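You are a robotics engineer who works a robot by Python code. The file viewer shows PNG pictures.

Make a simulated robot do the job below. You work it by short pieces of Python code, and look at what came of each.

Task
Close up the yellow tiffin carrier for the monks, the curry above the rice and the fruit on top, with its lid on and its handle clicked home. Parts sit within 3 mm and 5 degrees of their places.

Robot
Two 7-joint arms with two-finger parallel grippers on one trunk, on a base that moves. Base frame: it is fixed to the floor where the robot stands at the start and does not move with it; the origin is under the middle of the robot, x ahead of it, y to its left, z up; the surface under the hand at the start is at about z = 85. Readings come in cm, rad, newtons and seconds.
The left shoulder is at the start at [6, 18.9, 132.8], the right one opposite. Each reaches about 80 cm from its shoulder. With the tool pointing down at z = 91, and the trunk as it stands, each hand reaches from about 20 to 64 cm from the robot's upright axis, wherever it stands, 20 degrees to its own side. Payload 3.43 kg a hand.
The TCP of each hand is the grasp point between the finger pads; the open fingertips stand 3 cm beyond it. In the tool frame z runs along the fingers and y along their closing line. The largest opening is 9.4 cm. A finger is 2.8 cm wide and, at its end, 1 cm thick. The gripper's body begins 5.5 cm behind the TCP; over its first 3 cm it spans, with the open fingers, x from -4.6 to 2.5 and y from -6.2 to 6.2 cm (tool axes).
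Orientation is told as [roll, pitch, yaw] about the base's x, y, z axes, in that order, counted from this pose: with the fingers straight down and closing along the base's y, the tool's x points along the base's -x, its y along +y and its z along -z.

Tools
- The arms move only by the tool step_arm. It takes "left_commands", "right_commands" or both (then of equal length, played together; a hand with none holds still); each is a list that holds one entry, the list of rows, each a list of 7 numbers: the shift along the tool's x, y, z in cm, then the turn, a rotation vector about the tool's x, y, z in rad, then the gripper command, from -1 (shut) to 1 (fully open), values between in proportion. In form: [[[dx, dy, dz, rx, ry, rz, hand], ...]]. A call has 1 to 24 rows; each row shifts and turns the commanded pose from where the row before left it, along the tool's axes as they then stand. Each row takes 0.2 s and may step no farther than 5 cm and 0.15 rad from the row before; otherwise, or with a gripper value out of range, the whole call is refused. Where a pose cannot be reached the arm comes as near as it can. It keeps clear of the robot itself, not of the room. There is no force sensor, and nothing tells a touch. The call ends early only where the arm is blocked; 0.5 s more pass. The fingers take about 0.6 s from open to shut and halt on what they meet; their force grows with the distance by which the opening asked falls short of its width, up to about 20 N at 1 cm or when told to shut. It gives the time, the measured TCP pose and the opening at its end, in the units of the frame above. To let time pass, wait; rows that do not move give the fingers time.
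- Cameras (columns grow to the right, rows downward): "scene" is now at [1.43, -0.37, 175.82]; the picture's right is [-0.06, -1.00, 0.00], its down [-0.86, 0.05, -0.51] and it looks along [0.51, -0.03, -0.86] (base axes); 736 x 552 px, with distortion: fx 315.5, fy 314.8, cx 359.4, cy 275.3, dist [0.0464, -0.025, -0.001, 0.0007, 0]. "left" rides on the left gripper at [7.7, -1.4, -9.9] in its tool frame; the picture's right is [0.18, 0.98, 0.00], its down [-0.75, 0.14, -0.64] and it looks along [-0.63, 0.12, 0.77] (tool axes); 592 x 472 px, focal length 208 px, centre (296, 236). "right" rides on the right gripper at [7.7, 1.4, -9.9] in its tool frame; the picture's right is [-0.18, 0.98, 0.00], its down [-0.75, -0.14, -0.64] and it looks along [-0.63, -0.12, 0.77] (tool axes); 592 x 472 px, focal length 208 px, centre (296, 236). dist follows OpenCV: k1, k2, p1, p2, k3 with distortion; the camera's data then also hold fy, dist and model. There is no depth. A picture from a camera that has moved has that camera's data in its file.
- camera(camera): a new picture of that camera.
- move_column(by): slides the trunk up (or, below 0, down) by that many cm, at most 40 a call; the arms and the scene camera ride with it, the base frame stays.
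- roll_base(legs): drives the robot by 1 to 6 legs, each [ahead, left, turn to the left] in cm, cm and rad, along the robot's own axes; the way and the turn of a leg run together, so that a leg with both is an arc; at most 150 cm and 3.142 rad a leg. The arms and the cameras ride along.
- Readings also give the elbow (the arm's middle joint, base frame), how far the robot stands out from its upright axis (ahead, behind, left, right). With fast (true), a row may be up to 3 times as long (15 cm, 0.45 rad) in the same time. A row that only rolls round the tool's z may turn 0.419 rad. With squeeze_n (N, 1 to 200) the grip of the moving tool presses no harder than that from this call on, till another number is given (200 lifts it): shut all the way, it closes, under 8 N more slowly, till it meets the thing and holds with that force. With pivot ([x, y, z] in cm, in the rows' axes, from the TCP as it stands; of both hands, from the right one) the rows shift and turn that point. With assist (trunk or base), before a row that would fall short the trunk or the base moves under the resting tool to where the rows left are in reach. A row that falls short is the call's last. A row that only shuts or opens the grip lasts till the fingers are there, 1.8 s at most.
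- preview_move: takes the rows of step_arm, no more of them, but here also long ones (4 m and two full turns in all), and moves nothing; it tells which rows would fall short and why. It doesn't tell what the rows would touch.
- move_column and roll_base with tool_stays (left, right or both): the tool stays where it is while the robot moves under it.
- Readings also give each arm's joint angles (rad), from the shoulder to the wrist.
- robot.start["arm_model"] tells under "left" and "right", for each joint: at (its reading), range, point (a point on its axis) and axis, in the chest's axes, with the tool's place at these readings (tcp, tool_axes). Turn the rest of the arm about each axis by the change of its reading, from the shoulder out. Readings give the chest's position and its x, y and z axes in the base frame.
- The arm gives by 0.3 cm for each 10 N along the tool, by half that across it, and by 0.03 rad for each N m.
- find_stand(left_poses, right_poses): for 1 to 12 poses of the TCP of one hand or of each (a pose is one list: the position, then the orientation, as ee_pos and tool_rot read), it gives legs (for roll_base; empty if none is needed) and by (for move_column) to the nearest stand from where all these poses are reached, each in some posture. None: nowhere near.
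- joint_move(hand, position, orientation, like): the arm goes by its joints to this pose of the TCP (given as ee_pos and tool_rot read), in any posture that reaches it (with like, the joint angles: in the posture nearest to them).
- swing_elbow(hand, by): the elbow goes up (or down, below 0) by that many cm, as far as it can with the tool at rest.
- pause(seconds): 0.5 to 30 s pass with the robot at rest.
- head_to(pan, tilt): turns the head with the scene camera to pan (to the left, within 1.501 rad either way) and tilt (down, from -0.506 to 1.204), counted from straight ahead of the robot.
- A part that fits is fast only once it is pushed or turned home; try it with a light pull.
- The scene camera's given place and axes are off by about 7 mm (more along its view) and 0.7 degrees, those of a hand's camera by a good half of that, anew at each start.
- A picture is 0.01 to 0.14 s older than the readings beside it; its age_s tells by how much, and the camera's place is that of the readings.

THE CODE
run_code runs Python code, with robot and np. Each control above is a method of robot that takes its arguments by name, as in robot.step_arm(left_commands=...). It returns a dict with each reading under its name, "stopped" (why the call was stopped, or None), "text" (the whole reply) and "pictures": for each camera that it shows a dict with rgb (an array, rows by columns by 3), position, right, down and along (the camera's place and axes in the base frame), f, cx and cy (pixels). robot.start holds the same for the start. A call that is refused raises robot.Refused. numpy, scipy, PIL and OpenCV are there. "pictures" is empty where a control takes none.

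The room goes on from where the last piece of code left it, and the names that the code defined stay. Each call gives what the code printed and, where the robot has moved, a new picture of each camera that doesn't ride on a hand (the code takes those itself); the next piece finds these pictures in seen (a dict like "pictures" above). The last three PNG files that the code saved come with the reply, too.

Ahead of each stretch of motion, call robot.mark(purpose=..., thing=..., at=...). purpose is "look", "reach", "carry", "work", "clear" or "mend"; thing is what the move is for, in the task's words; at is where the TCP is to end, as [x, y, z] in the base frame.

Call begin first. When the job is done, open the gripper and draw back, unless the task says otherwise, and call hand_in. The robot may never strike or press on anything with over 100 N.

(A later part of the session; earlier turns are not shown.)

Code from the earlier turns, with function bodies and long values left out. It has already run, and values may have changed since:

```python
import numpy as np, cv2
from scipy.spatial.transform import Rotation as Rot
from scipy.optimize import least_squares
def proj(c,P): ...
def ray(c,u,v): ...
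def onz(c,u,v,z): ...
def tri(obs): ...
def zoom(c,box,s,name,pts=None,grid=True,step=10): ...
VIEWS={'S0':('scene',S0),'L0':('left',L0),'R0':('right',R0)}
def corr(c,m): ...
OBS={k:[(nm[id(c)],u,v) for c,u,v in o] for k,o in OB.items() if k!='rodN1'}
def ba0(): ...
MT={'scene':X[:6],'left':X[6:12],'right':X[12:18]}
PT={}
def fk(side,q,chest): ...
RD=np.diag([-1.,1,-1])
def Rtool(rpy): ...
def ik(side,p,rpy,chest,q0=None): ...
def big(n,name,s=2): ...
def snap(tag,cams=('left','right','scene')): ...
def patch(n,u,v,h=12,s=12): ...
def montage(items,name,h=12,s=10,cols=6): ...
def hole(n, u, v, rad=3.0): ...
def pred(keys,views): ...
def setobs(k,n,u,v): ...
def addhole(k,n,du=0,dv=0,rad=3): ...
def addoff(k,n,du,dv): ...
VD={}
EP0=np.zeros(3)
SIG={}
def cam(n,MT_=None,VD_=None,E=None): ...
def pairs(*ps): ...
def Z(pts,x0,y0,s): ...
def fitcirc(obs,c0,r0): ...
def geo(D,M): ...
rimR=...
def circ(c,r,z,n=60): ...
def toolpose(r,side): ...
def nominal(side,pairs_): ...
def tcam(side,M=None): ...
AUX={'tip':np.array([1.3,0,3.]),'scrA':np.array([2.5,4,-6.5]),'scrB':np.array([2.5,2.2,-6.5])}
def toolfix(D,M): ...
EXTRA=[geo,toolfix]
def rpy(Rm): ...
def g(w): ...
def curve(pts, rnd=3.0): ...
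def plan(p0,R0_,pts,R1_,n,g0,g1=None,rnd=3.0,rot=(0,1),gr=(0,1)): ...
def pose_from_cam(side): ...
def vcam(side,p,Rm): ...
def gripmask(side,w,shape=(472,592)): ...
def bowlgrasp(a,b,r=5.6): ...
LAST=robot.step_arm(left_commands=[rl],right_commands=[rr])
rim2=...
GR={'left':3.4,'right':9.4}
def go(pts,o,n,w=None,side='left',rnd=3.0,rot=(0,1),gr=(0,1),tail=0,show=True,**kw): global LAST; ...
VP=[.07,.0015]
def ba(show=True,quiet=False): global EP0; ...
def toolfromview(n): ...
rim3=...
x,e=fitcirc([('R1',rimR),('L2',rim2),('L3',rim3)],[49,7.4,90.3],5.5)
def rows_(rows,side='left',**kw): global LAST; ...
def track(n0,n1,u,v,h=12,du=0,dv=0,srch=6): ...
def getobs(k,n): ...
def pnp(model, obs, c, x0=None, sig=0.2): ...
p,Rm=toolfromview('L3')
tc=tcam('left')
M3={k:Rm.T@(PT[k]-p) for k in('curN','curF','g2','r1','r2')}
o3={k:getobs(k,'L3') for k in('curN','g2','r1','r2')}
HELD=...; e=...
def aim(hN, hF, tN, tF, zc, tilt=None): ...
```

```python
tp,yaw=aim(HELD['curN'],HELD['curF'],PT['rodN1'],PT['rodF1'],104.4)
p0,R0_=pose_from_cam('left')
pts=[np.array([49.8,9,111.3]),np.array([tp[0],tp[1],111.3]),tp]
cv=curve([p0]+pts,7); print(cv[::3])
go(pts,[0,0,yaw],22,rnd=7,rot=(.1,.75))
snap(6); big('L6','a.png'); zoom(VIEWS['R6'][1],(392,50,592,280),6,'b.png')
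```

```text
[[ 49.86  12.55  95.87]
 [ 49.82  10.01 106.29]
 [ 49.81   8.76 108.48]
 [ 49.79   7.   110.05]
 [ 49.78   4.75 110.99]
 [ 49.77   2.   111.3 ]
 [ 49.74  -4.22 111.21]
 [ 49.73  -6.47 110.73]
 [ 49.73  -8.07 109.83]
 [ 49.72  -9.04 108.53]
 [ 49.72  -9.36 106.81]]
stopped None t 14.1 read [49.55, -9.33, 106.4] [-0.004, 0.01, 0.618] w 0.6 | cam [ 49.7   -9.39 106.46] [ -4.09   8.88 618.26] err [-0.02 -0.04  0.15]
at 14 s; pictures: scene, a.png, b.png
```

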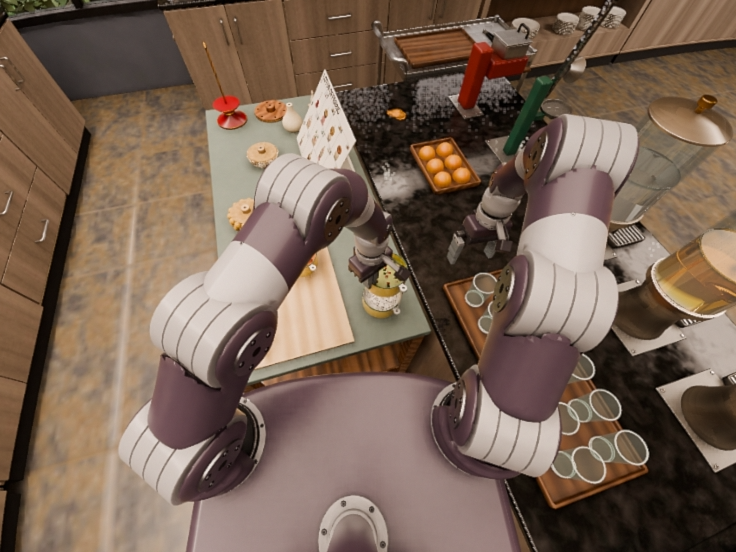

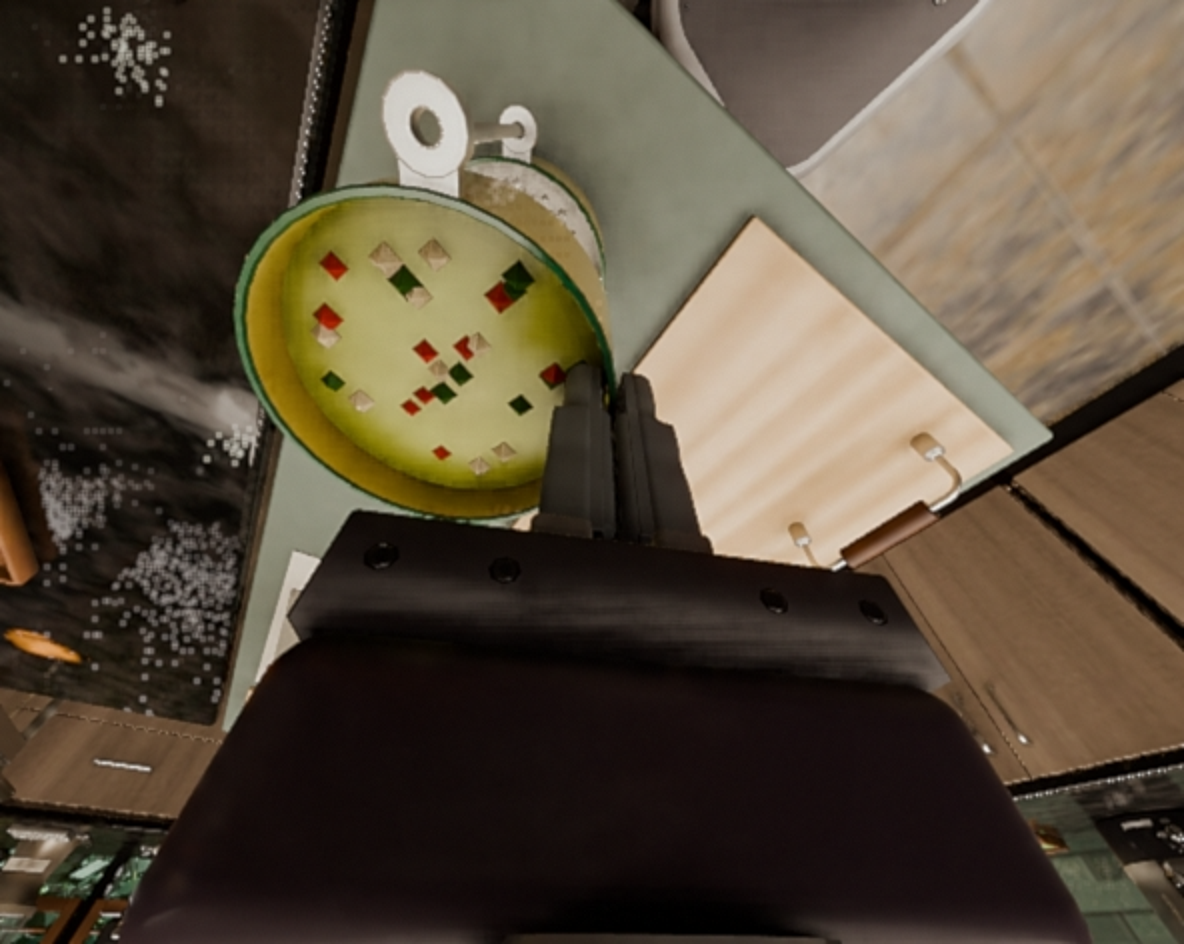

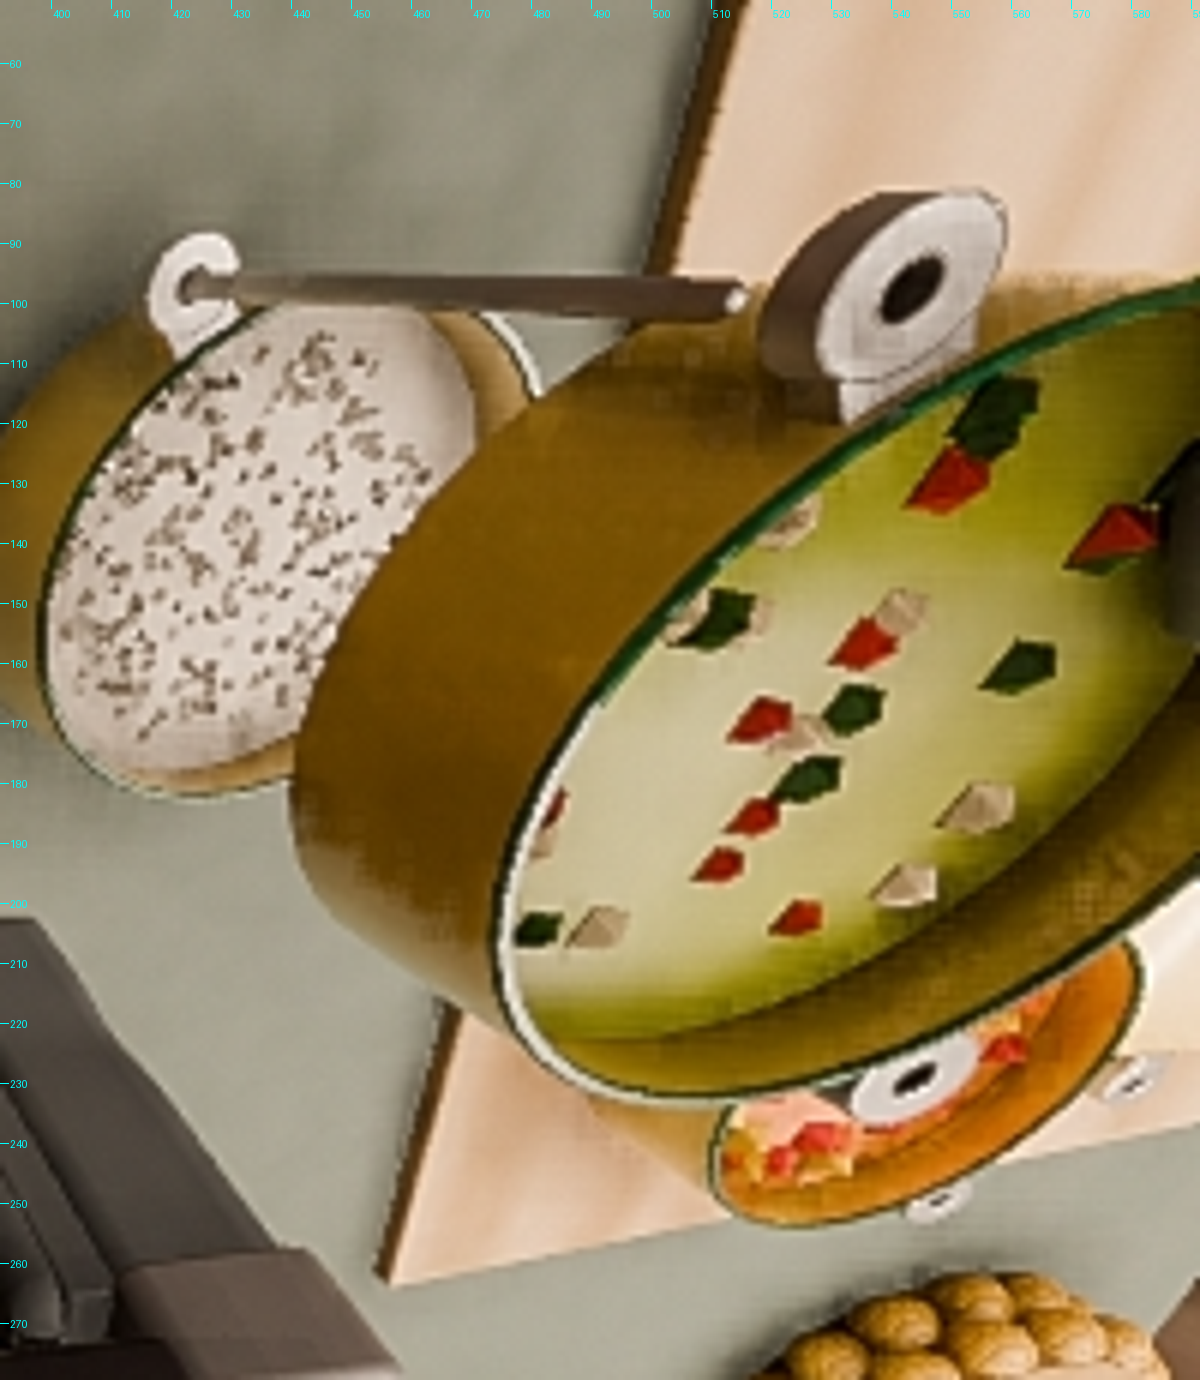

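```python
rod=lambda k:np.array([PT[k+'0']+(PT[k+'1']-PT[k+'0'])*t for t in np.linspace(0,1,8)])
zoom(VIEWS['L6'][1],(180,25,290,105),11,'a.png',proj(cam('L6'),rod('rodN')))
p,Rm=pose_from_cam('left')
for k in('curN','curF','g2','r1','r2'): PT['h6'+k]=p+Rm@HELD[k]
montage(pred(['rodN0','h6curN','h6g2','h6r1','brdNR','brdNL','hanN','hanF'],['L6'])+pred(['rodN0','rodN1','h6curN','h6curF','h6g2','h6r1','fruF','lidF'],['R6']),'b.png',h=14,s=10,cols=4)
```

```text
at 14 s; pictures: a.png, b.png
```

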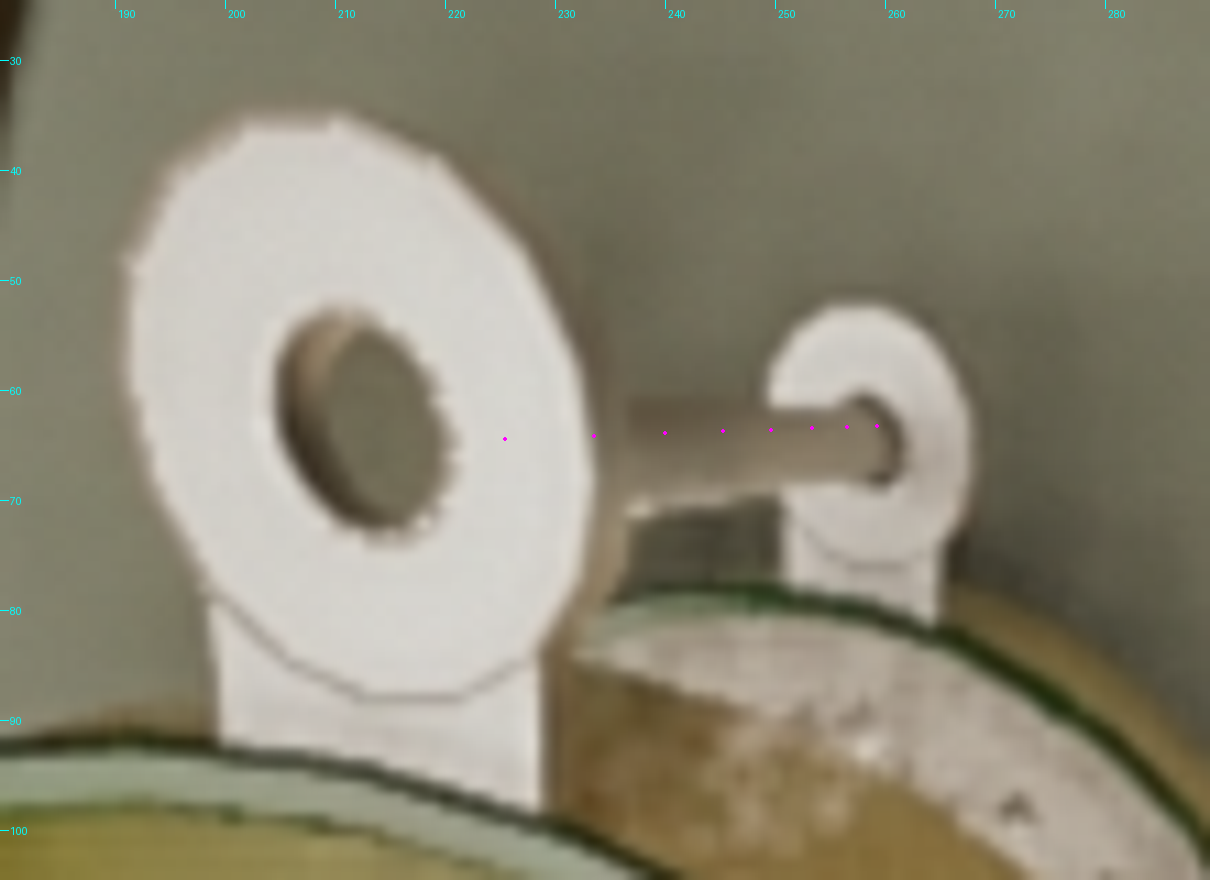

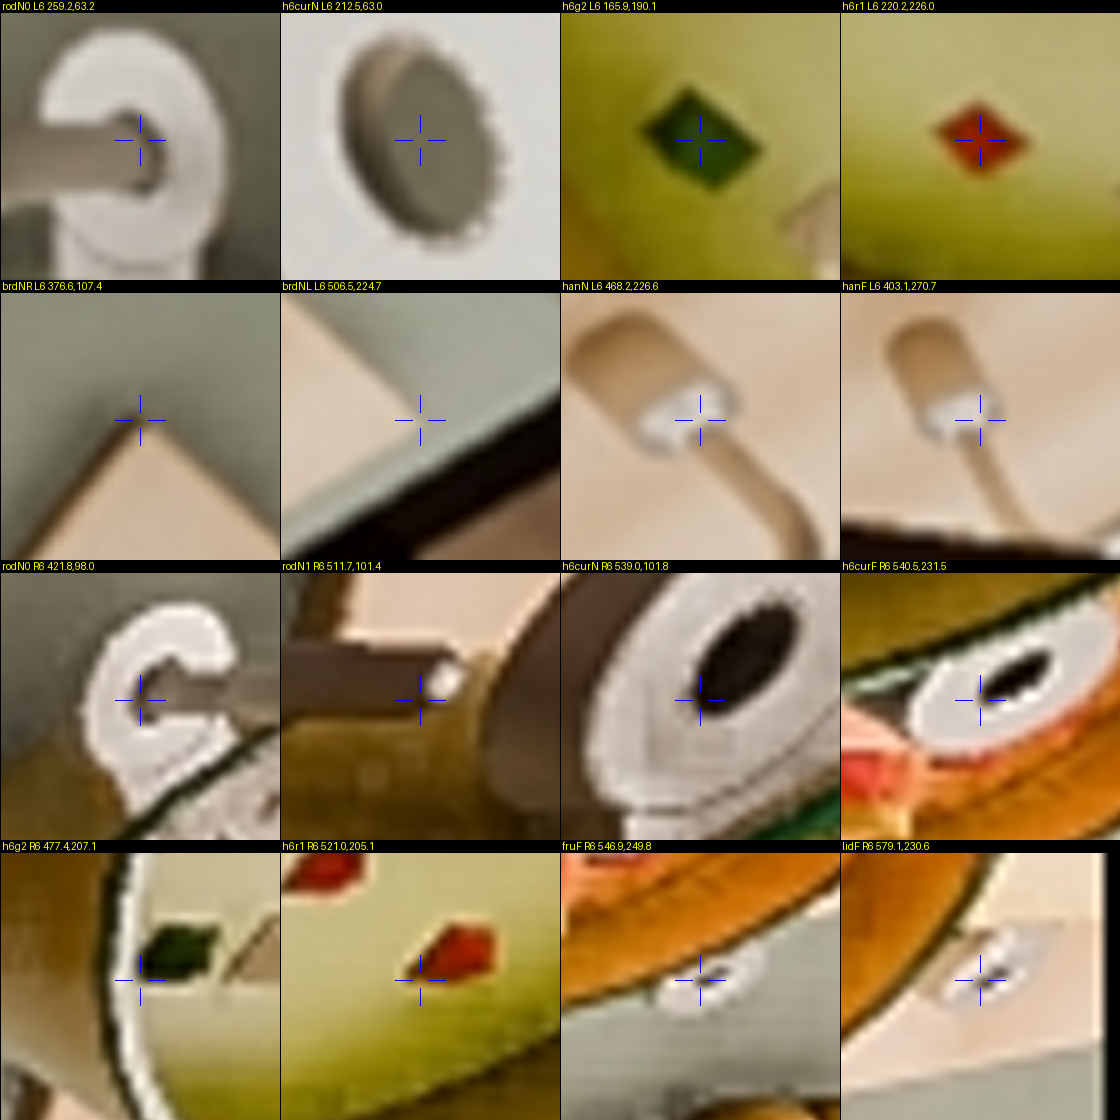

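```python
for k,n,du,dv in [('rodN0','L6',-.9,1.3),('h6curN','L6',0,.1),('h6g2','L6',.1,0),('h6r1','L6',0,.1),('brdNR','L6',-.2,.2),('brdNL','L6',-.3,.7),('hanN','L6',-1.5,-.2),('hanF','L6',-1.8,-.2),
 ('rodN0','R6',2.1,-.8),('rodN1','R6',2.6,-2.0),('h6curN','R6',4.6,-4.0),('h6curF','R6',3.4,-2.4),('h6g2','R6',3.6,-2.5),('h6r1','R6',3.8,-2.4),('fruF','R6',1.2,-.2),('lidF','R6',1.1,-.4)]: addoff(k,n,du,dv)
setobs('brdFR','R6',392+390/6-.5,50+1282/6-.5); setobs('brdFR','S0',330.3,215.3); SIG['brdFR']=.6
for k in('h6g2','h6r1'): SIG[k]=.6
OBS['h6curF'].append(('L6',*proj(tcam('left'),HELD['curF'])[0])); SIG[('h6curF','L6')]=.8
def held6(D,M): return [(np.linalg.norm(D['h6curF']-D['h6curN'])-np.linalg.norm(D['curF']-D['curN']))/.02]
EXTRA=[geo,toolfix,held6]
ba(['rodN0','rodN1','rodF1','h6curN','h6curF','h6g2','h6r1','hanN','hanF'])
p,Rm=toolfromview('L6'); print(p,rpy(Rm)*1000,VD['L6'],VD['R6'])
for a,b in(('h6curN','rodN1'),('h6curF','rodF1')): print(a,'rod-ear, tool axes',Rm.T@(PT[b]-PT[a]),'base',PT[b]-PT[a],'ear in tool',Rm.T@(PT[a]-p))
```

```text
left [-0.34  0.07 -0.24] [-0.48 -0.13 -0.12] sd [0.02 0.05 0.1 ] [0.09 0.07 0.06]
right [ 0.19 -0.46 -0.42] [0.24 0.08 0.03] sd [0.02 0.04 0.1 ] [0.08 0.06 0.06]
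cost 66.9 dof 250
hanN [38.4  20.9  87.91] [0.09 0.13 0.21] S0(-0.1,-0.8) L0(0.4,-0.0) R0(-0.6,-0.4) L6(0.3,0.3)
rodN0 [ 47.33 -17.83  89.86] [0.06 0.04 0.11] S0(-0.2,0.1) L0(0.2,-0.1) R0(0.1,0.1) L1(-0.0,-0.5) R1(0.3,0.4) S1(0.1,-0.1) R2(0.1,0.0) R3(0.2,0.0) L6(0.1,-0.2) R6(-0.6,-0.3)
rodF1 [ 58.59  -9.79 102.48] [0.06 0.04 0.1 ] L0(0.2,0.1) R0(-0.0,-0.1) L1(0.2,0.4) R1(0.1,0.1) R2(-0.0,0.0) R3(-0.0,0.0)
rodN1 [ 47.32 -17.83 102.48] [0.05 0.04 0.1 ] R1(-0.2,0.1) R0(0.1,0.1) S0(-0.4,-1.7) R2(-0.1,-0.0) R3(-0.0,-0.1) R6(0.1,0.1)
hanF [51.8  23.88 88.06] [0.16 0.2  0.28] L2(0.0,-0.0) R0(-0.4,0.4) L3(-0.0,-0.1) L6(0.5,0.3)
h6curN [ 47.17 -17.87 104.62] [0.06 0.04 0.11] L6(-0.0,-0.0) R6(0.0,0.0)
h6g2 [ 56.   -16.7  103.27] [0.08 0.06 0.12] L6(0.0,-0.0) R6(0.0,0.0)
h6r1 [ 55.94 -12.24 103.32] [0.08 0.08 0.13] L6(0.0,-0.0) R6(0.0,0.0)
h6curF [ 58.42  -9.8  104.52] [0.07 0.05 0.11] R6(-0.0,0.1) L6(0.7,0.0)
[ 49.61  -9.39 106.44] [ -3.57   9.46 618.43] [ 0.06 -0.05 -0.03  0.    0.    0.  ] [-0.09  0.09  0.08 -0.   -0.   -0.  ]
h6curN rod-ear, tool axes [-0.16 -0.05  2.14] base [ 0.15  0.04 -2.14] ear in tool [ 6.89 -5.49  1.91]
h6curF rod-ear, tool axes [-0.17 -0.09  2.04] base [ 0.18  0.01 -2.04] ear in tool [-6.95 -5.44  1.87]
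at 14 s; pictures: none, as the robot has not moved
```

```python
def rel(ds,dr=(0,0,0),n=6,**kw):
    p0,R0_=pose_from_cam('left')
    go([p0+np.array(d) for d in ds],Rot.from_rotvec(dr).as_matrix()@R0_,n,**kw)
e_=np.array([np.cos(.62),np.sin(.62),0]); n_=np.array([-np.sin(.62),np.cos(.62),0])
rel([[.16,.02,-.5],[.16,.02,-3.1]],-.006*n_,n=9,rnd=.3,rot=(0,.2))
snap(7); zoom(VIEWS['L7'][1],(110,20,330,280),4,'a.png'); zoom(VIEWS['R7'][1],(392,50,592,280),6,'b.png')
```

```text
stopped None t 16.0 read [49.76, -9.24, 103.34] [-0.009, -0.003, 0.617] w 0.6 | cam [ 49.73  -9.32 103.4 ] [ -7.4   -4.58 618.74] err [-0.13  0.05  0.05]
at 16 s; pictures: scene, a.png, b.png
```

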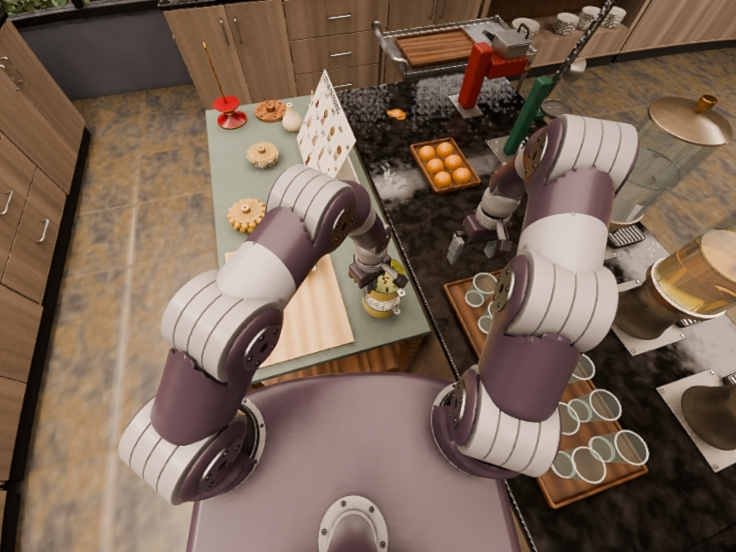

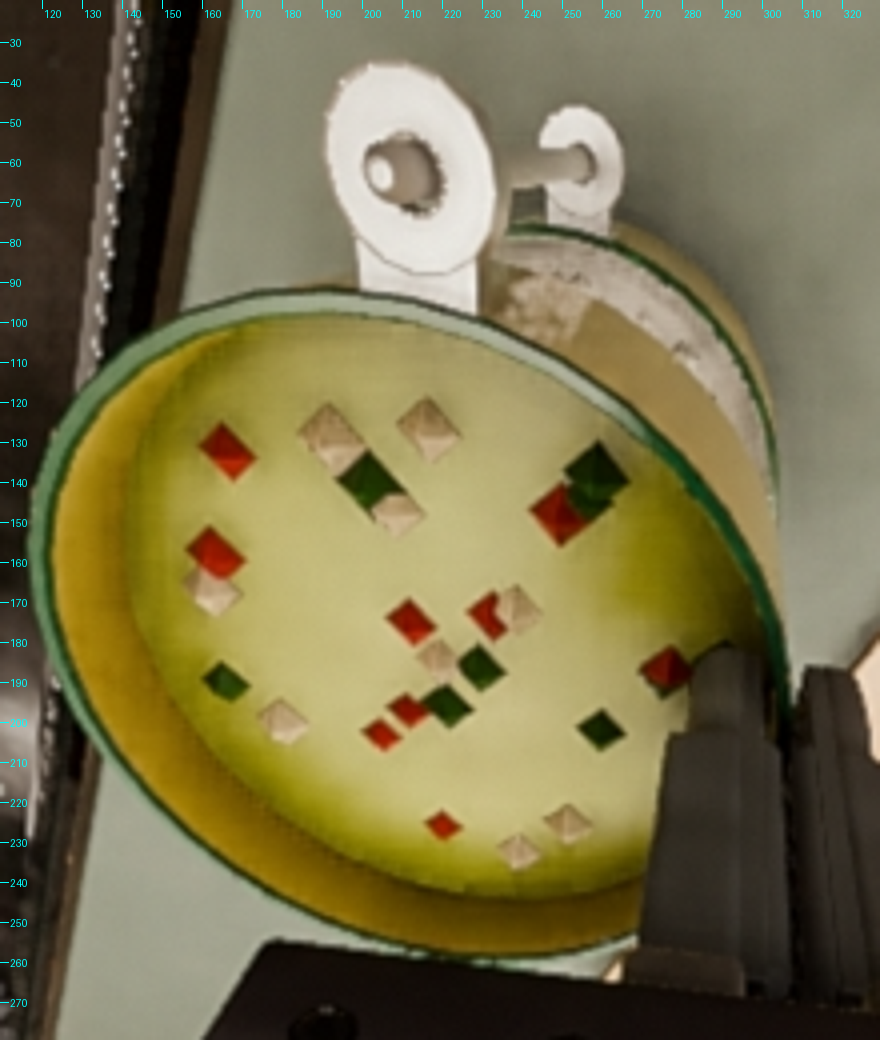

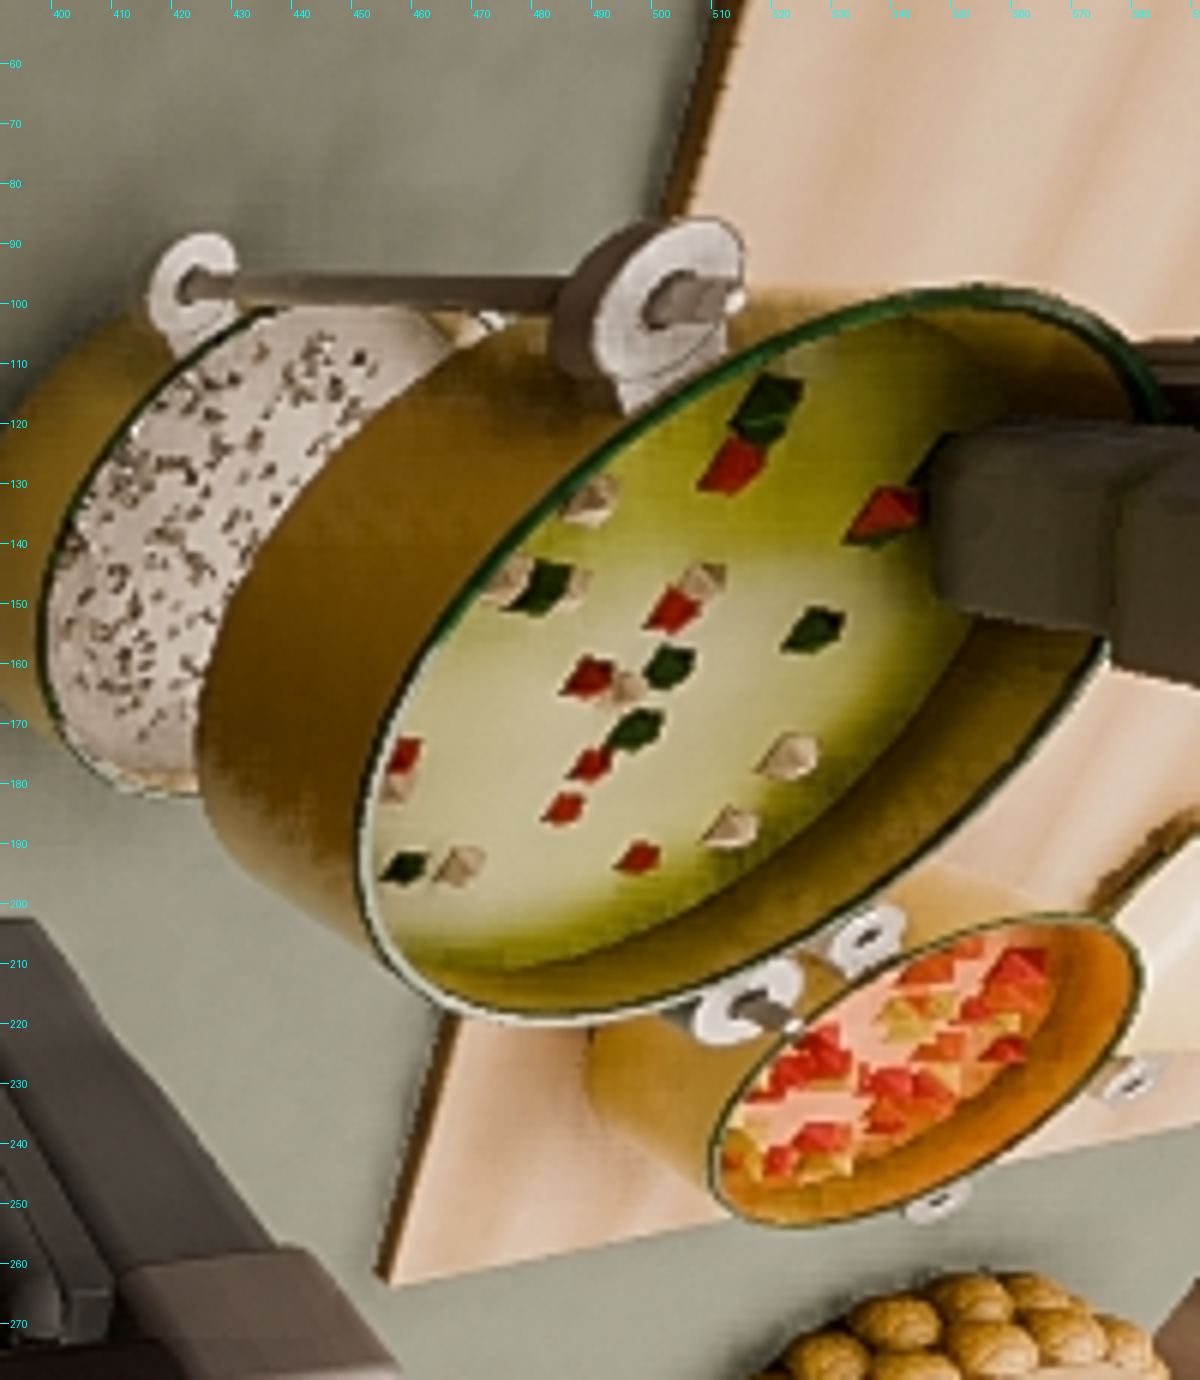

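```python
def lock(n,ref,keys):
    # copy fixed points from a reference picture of the resting right camera
    for k in keys:
        u,v=getobs(k,ref); uu,vv,m=track(ref,n,u,v,h=7,srch=4); setobs(k,n,uu,vv); print(k,round(uu-u,2),round(vv-v,2),round(m,2),end=' | ')
def solve_view(n):
    ks=[k for k in OBS if any(o[0]==n for o in OBS[k]) and k in PT]; UV=np.array([getobs(k,n) for k in ks]); P=np.array([PT[k] for k in ks])
    s=least_squares(lambda x:np.r_[((proj(cam(n,MT,{n:x}),P)-UV)/.3).ravel(),x[:3]/VP[0],x[3:]/VP[1]],np.zeros(6),loss='soft_l1',f_scale=2.5); VD[n]=s.x; print('view',n,s.x[:3],s.x[3:]*1000,np.abs(s.fun[:-6]*.3).max().round(2))
lock('R7','R6',['rodN0','fruF','lidF','brdFR']); setobs('rodN1','R7',*getobs('rodN1','R6')); solve_view('R7')
ctr=(PT['rodN1']+PT['rodF1'])/2
rim7=Z([(980,296),(800,342),(620,440),(470,590),(385,740),(362,880),(420,985),(560,1018),(760,965),(950,830),(1080,680)],392,50,6)
bot7=Z([(197,740),(215,630),(270,530),(350,435),(440,360),(203,810)],392,50,6)
def zfit(n,pts,r,c=None):
    c=ctr if c is None else c
    s=least_squares(lambda z:[np.linalg.norm((onz(cam(n),u,v,z[0])-c)[:2])-r for u,v in pts],[95.]); return round(s.x[0],2),s.fun.round(2)
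print('rim',zfit('R7',rim7,5.62)); 
for r_ in (5.4,5.6,5.75): print('bottom',r_,zfit('R7',bot7,r_))
rice=Z([(480,175),(330,255),(215,400),(163,560),(200,700),(340,755),(520,705),(670,555),(745,380),(715,230)],375,75,7)
print('rice rim',zfit('R2',rice[1:],5.62))
for r_ in (5.4,5.6,5.75): print('rice bottom',r_,zfit('R2',Z([(65,500),(90,370),(160,270),(240,205)],375,75,7),r_))
zoom(VIEWS['L3'][1],(0,140,130,300),7,'a.png',proj(cam('L3'),np.vstack([circ(ctr,5.7,84.5),circ(ctr,5.62,90.15)])))
```

```text
rodN0 -0.06 0.0 0.99 | fruF -0.05 -0.01 1.0 | lidF -0.04 -0.02 1.0 | brdFR -0.01 0.02 1.0 | view R7 [-0.11  0.08  0.06] [-0.84 -0.57 -0.51] 0.42
rim (np.float64(101.85), array([ 0.02, -0.04,  0.11,  0.12,  0.08,  0.08,  0.06,  0.02,  0.15,  0.04,  0.02]))
bottom 5.4 (np.float64(96.36), array([-0.02, -0.01, -0.07, -0.04,  0.07,  0.19]))
bottom 5.6 (np.float64(96.69), array([-0.04,  0.02, -0.03, -0.03,  0.03,  0.1 ]))
bottom 5.75 (np.float64(96.94), array([-0.05,  0.04, -0.01, -0.02,  0.01,  0.03]))
rice rim (np.float64(90.23), array([ 0.07,  0.02,  0.11,  0.16, -0.02,  0.11, -0.02,  0.06,  0.02]))
rice bottom 5.4 (np.float64(84.19), array([-0.08,  0.05,  0.01,  0.01]))
rice bottom 5.6 (np.float64(84.67), array([-0.08,  0.08,  0.01, -0.04]))
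rice bottom 5.75 (np.float64(85.03), array([-0.08,  0.11,  0.02, -0.08]))
at 16 s; pictures: a.png
```

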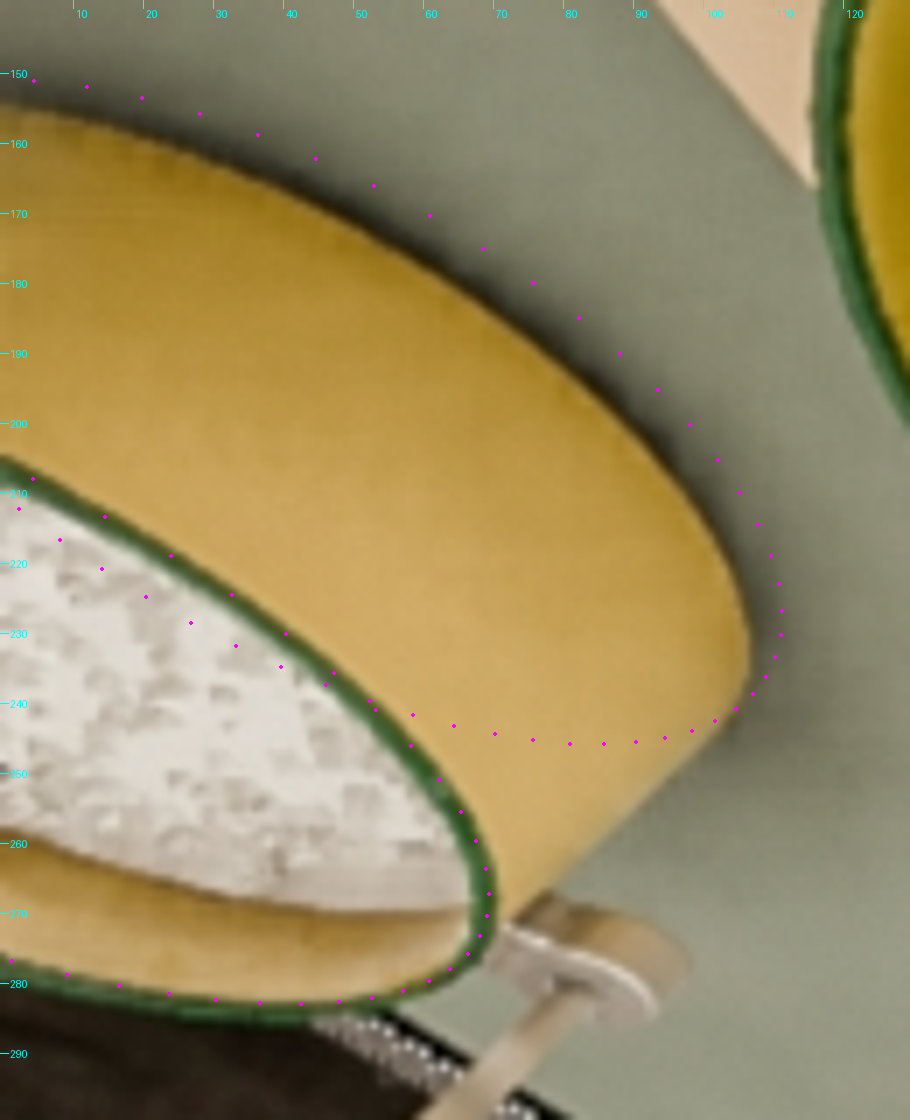

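```python
rel([[0,0,-6.25]],n=11)
snap(8); zoom(VIEWS['L8'][1],(110,20,330,280),4,'a.png'); zoom(VIEWS['R8'][1],(372,70,552,240),7,'b.png')
lock('R8','R6',['fruF','lidF']); 
```

```text
stopped None t 18.7 read [49.75, -9.4, 97.09] [-0.009, -0.003, 0.617] w 0.6 | cam [49.76 -9.39 97.33] [ -8.85  -3.93 619.09] err [ 0.03 -0.07  0.17]
fruF -0.04 -0.01 1.0 | lidF -0.04 -0.01 0.99 |
at 19 s; pictures: scene, a.png, b.png
```

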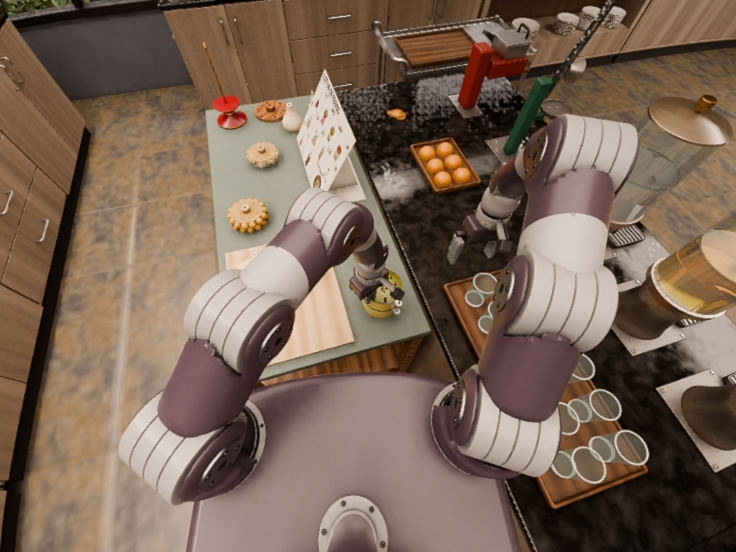

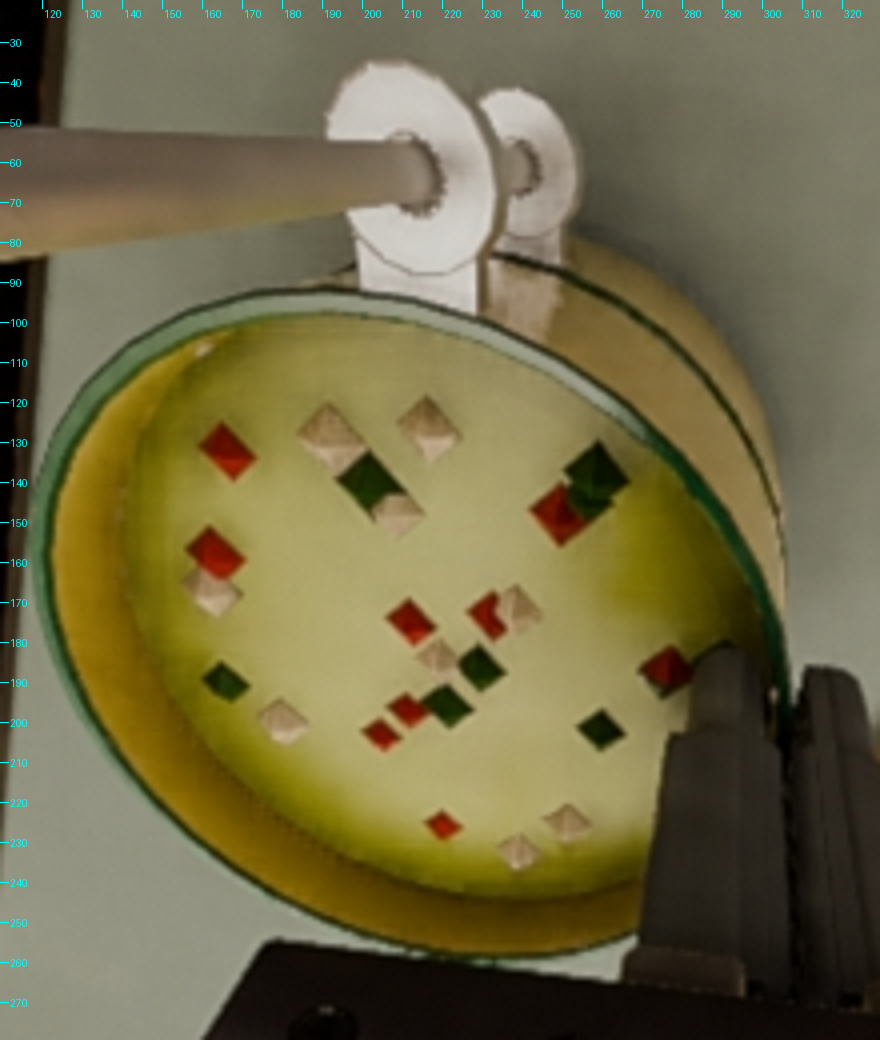

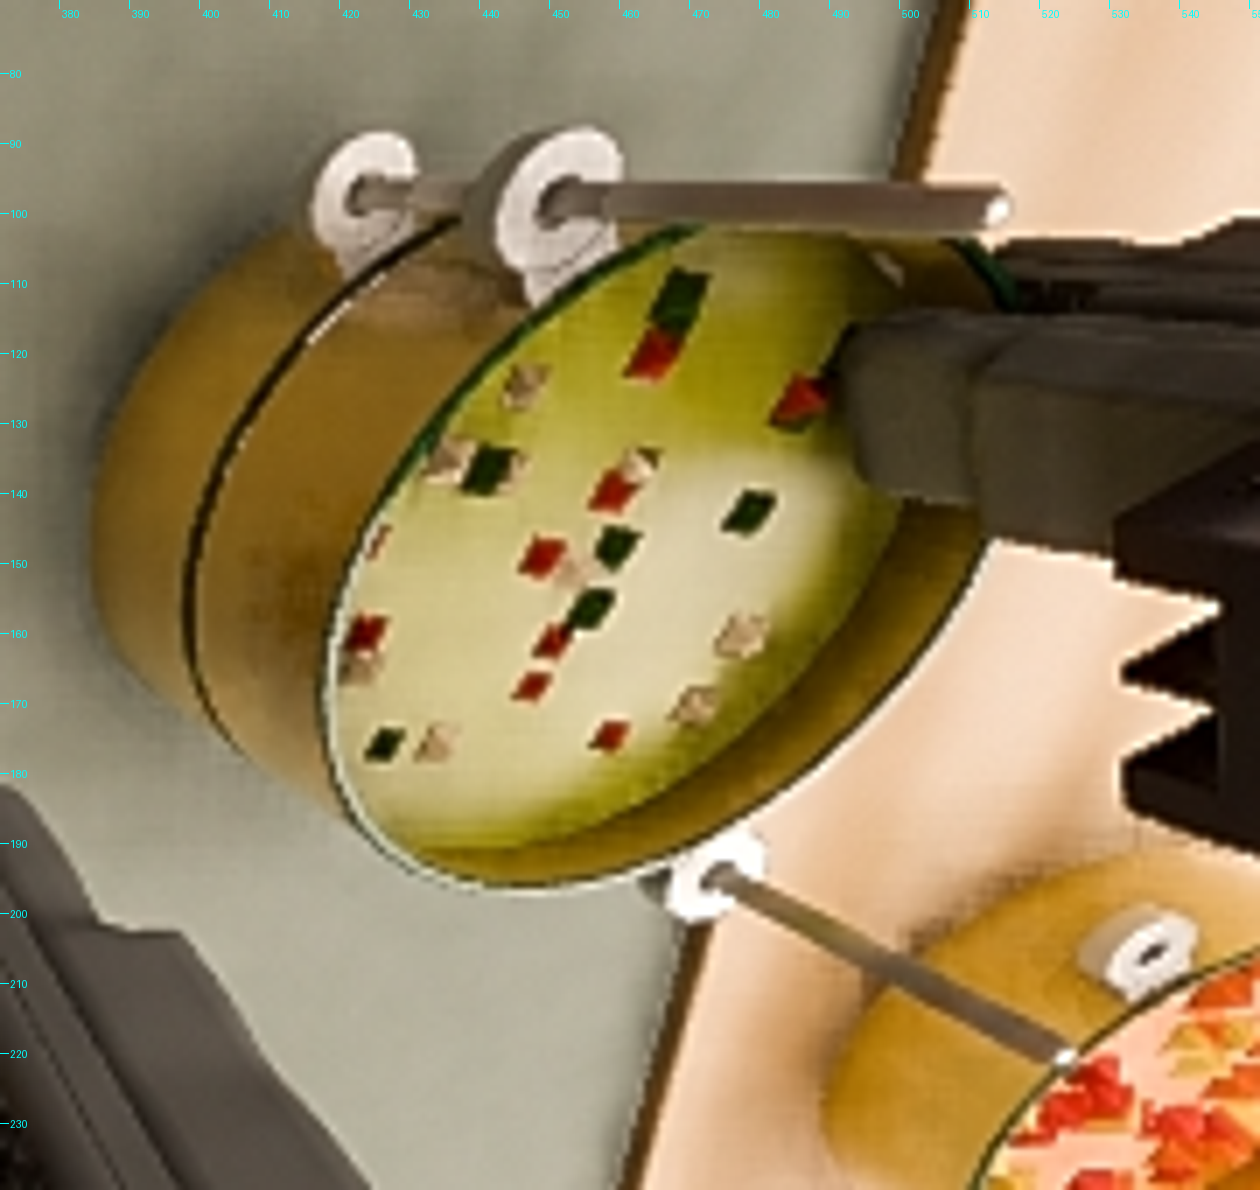

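```python
rel([[0,0,-.45]],n=3)
snap(9)
for uv in ((165.9,190.1),(220.2,226),(166,132.5),(216,126.8),(237,61)): print('L',np.round(np.array(track('L8','L9',*uv,h=8,srch=4))-[*uv,0],2))
for uv in ((426.5,176),(458.5,174.5),(478.5,142.5),(451,99),(474,195),(421,97),(497,128)): print('R',np.round(np.array(track('R8','R9',*uv,h=5,srch=4))-[*uv,0],2))
c=cam('R7'); print('px per cm down',proj(c,[56,-16.7,93])-proj(c,[56,-16.7,94]))
zoom(VIEWS['R9'][1],(372,70,552,240),7,'b.png')
```

```text
stopped None t 19.6 read [49.78, -9.37, 96.78] [-0.01, -0.002, 0.617] w 0.6 | cam [49.61 -9.35 96.87] [-10.23  -1.39 616.66] err [-0.15  0.04 -0.01]
L [-0.04  0.04  1.  ]
L [0.01 0.02 1.  ]
L [-0.08  0.06  1.  ]
L [0.02 0.04 0.98]
L [-0.05  0.39  0.95]
R [-1.49 -0.71  0.96]
R [-1.94 -0.67  0.98]
R [-2.29 -0.34  0.98]
R [-2.    0.01  0.99]
R [-1.9  -0.92  0.98]
R [ 0.04 -0.14  0.98]
R [-2.14 -1.19  0.95]
px per cm down [[-4.13 -2.32]]
at 20 s; pictures: scene, b.png
```

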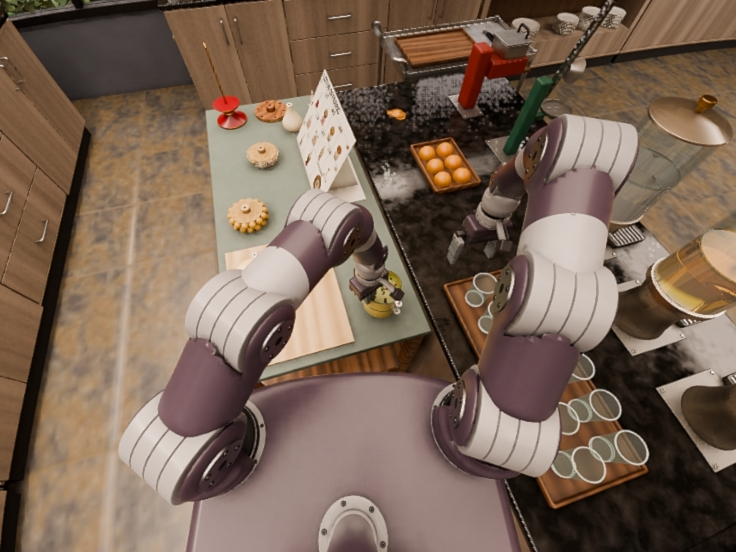

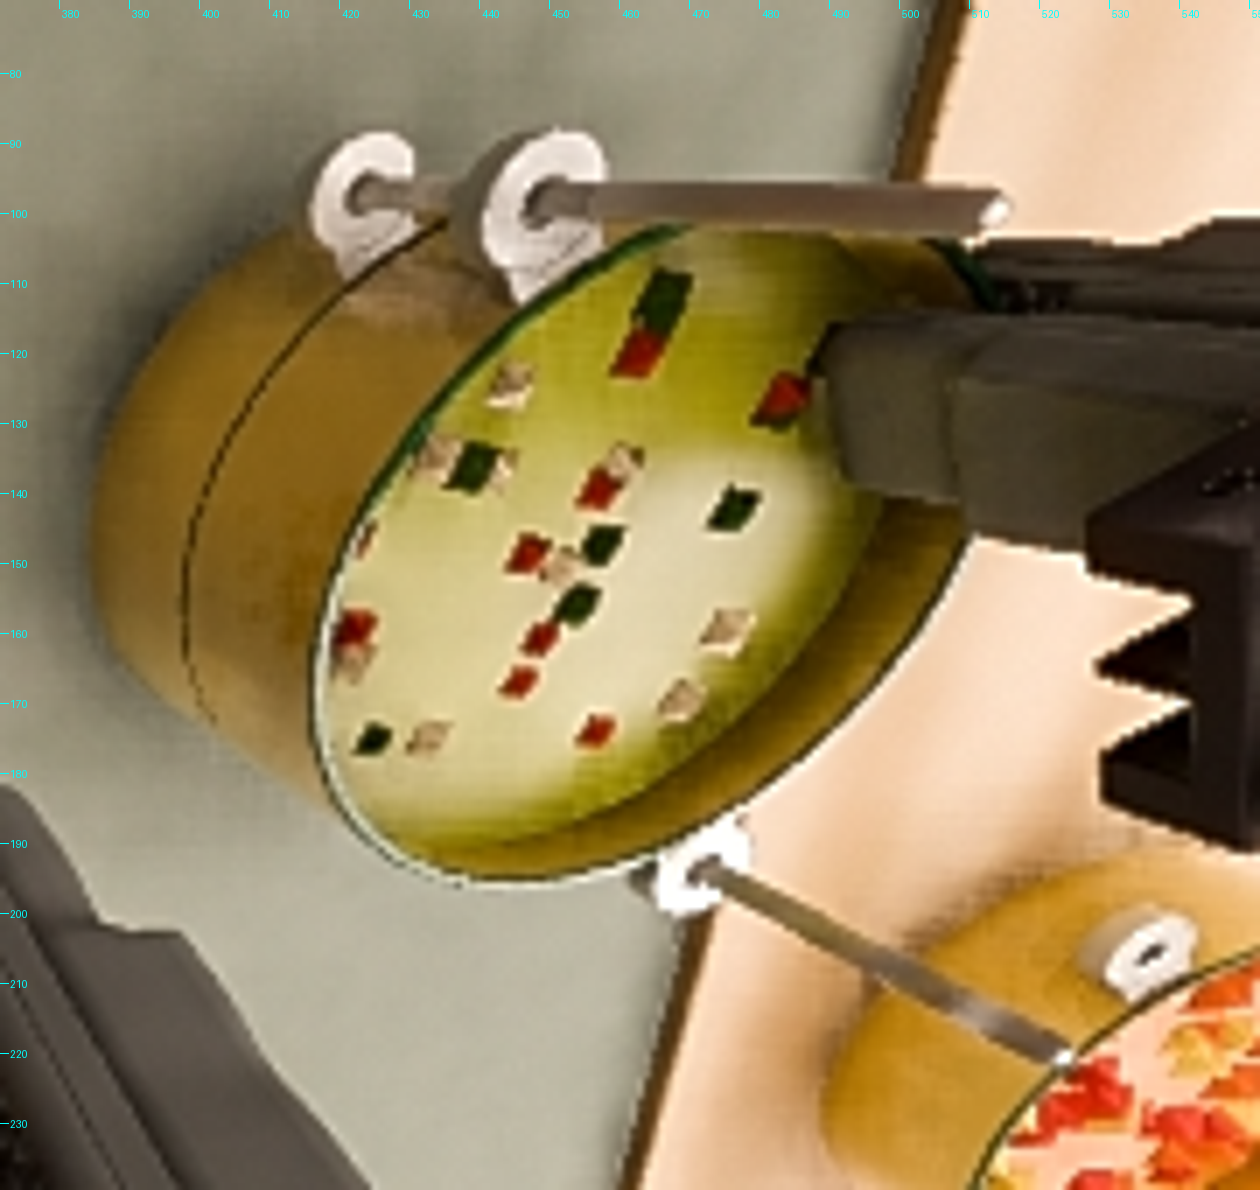

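```python
p0,_=pose_from_cam('left')
robot.mark(purpose="clear",thing="curry bowl",at=[float(p0[0]),float(p0[1]),float(p0[2]+3.5)])
rows_([[0,0,.08,0,0,0,-1],[0,0,0,0,0,0,g(1.4)],[0,0,0,0,0,0,g(2.6)],[0,0,-.4,0,0,0,g(2.6)],[0,0,-1.2,0,0,0,g(2.6)],[0,0,-1.3,0,0,0,g(2.6)],[0,0,-.7,0,0,0,g(2.6)]]); GR['left']=2.6
snap(10)
gp,yaw=bowlgrasp('fruN','fruF',5.52); print(gp,yaw)
robot.mark(purpose="reach",thing="fruit bowl",at=[float(gp[0]),float(gp[1]),92.9])
go([np.array([gp[0]-2,gp[1]-3.5,102]),np.array([gp[0],gp[1],97.5])],[0,0,yaw],12,rnd=6)
snap(11); big('L11','a.png'); zoom(VIEWS['R11'][1],(372,70,592,270),6,'b.png'); big('L10','c.png')
```

```text
stopped None t 21.7 read [49.72, -9.32, 100.09] [-0.011, -0.003, 0.618] w 2.61 | cam [ 49.65  -9.2  100.24] [ -9.65  -1.3  618.47]
[64.38 15.75 90.95] 0.7506250514444106
stopped None t 24.6 read [64.5, 15.66, 97.56] [0.004, -0.006, 0.752] w 2.61 | cam [64.5  15.54 97.52] [  3.94  -2.72 753.12] err [ 0.11 -0.22  0.02]
at 25 s; pictures: scene, a.png, b.png, c.png
```

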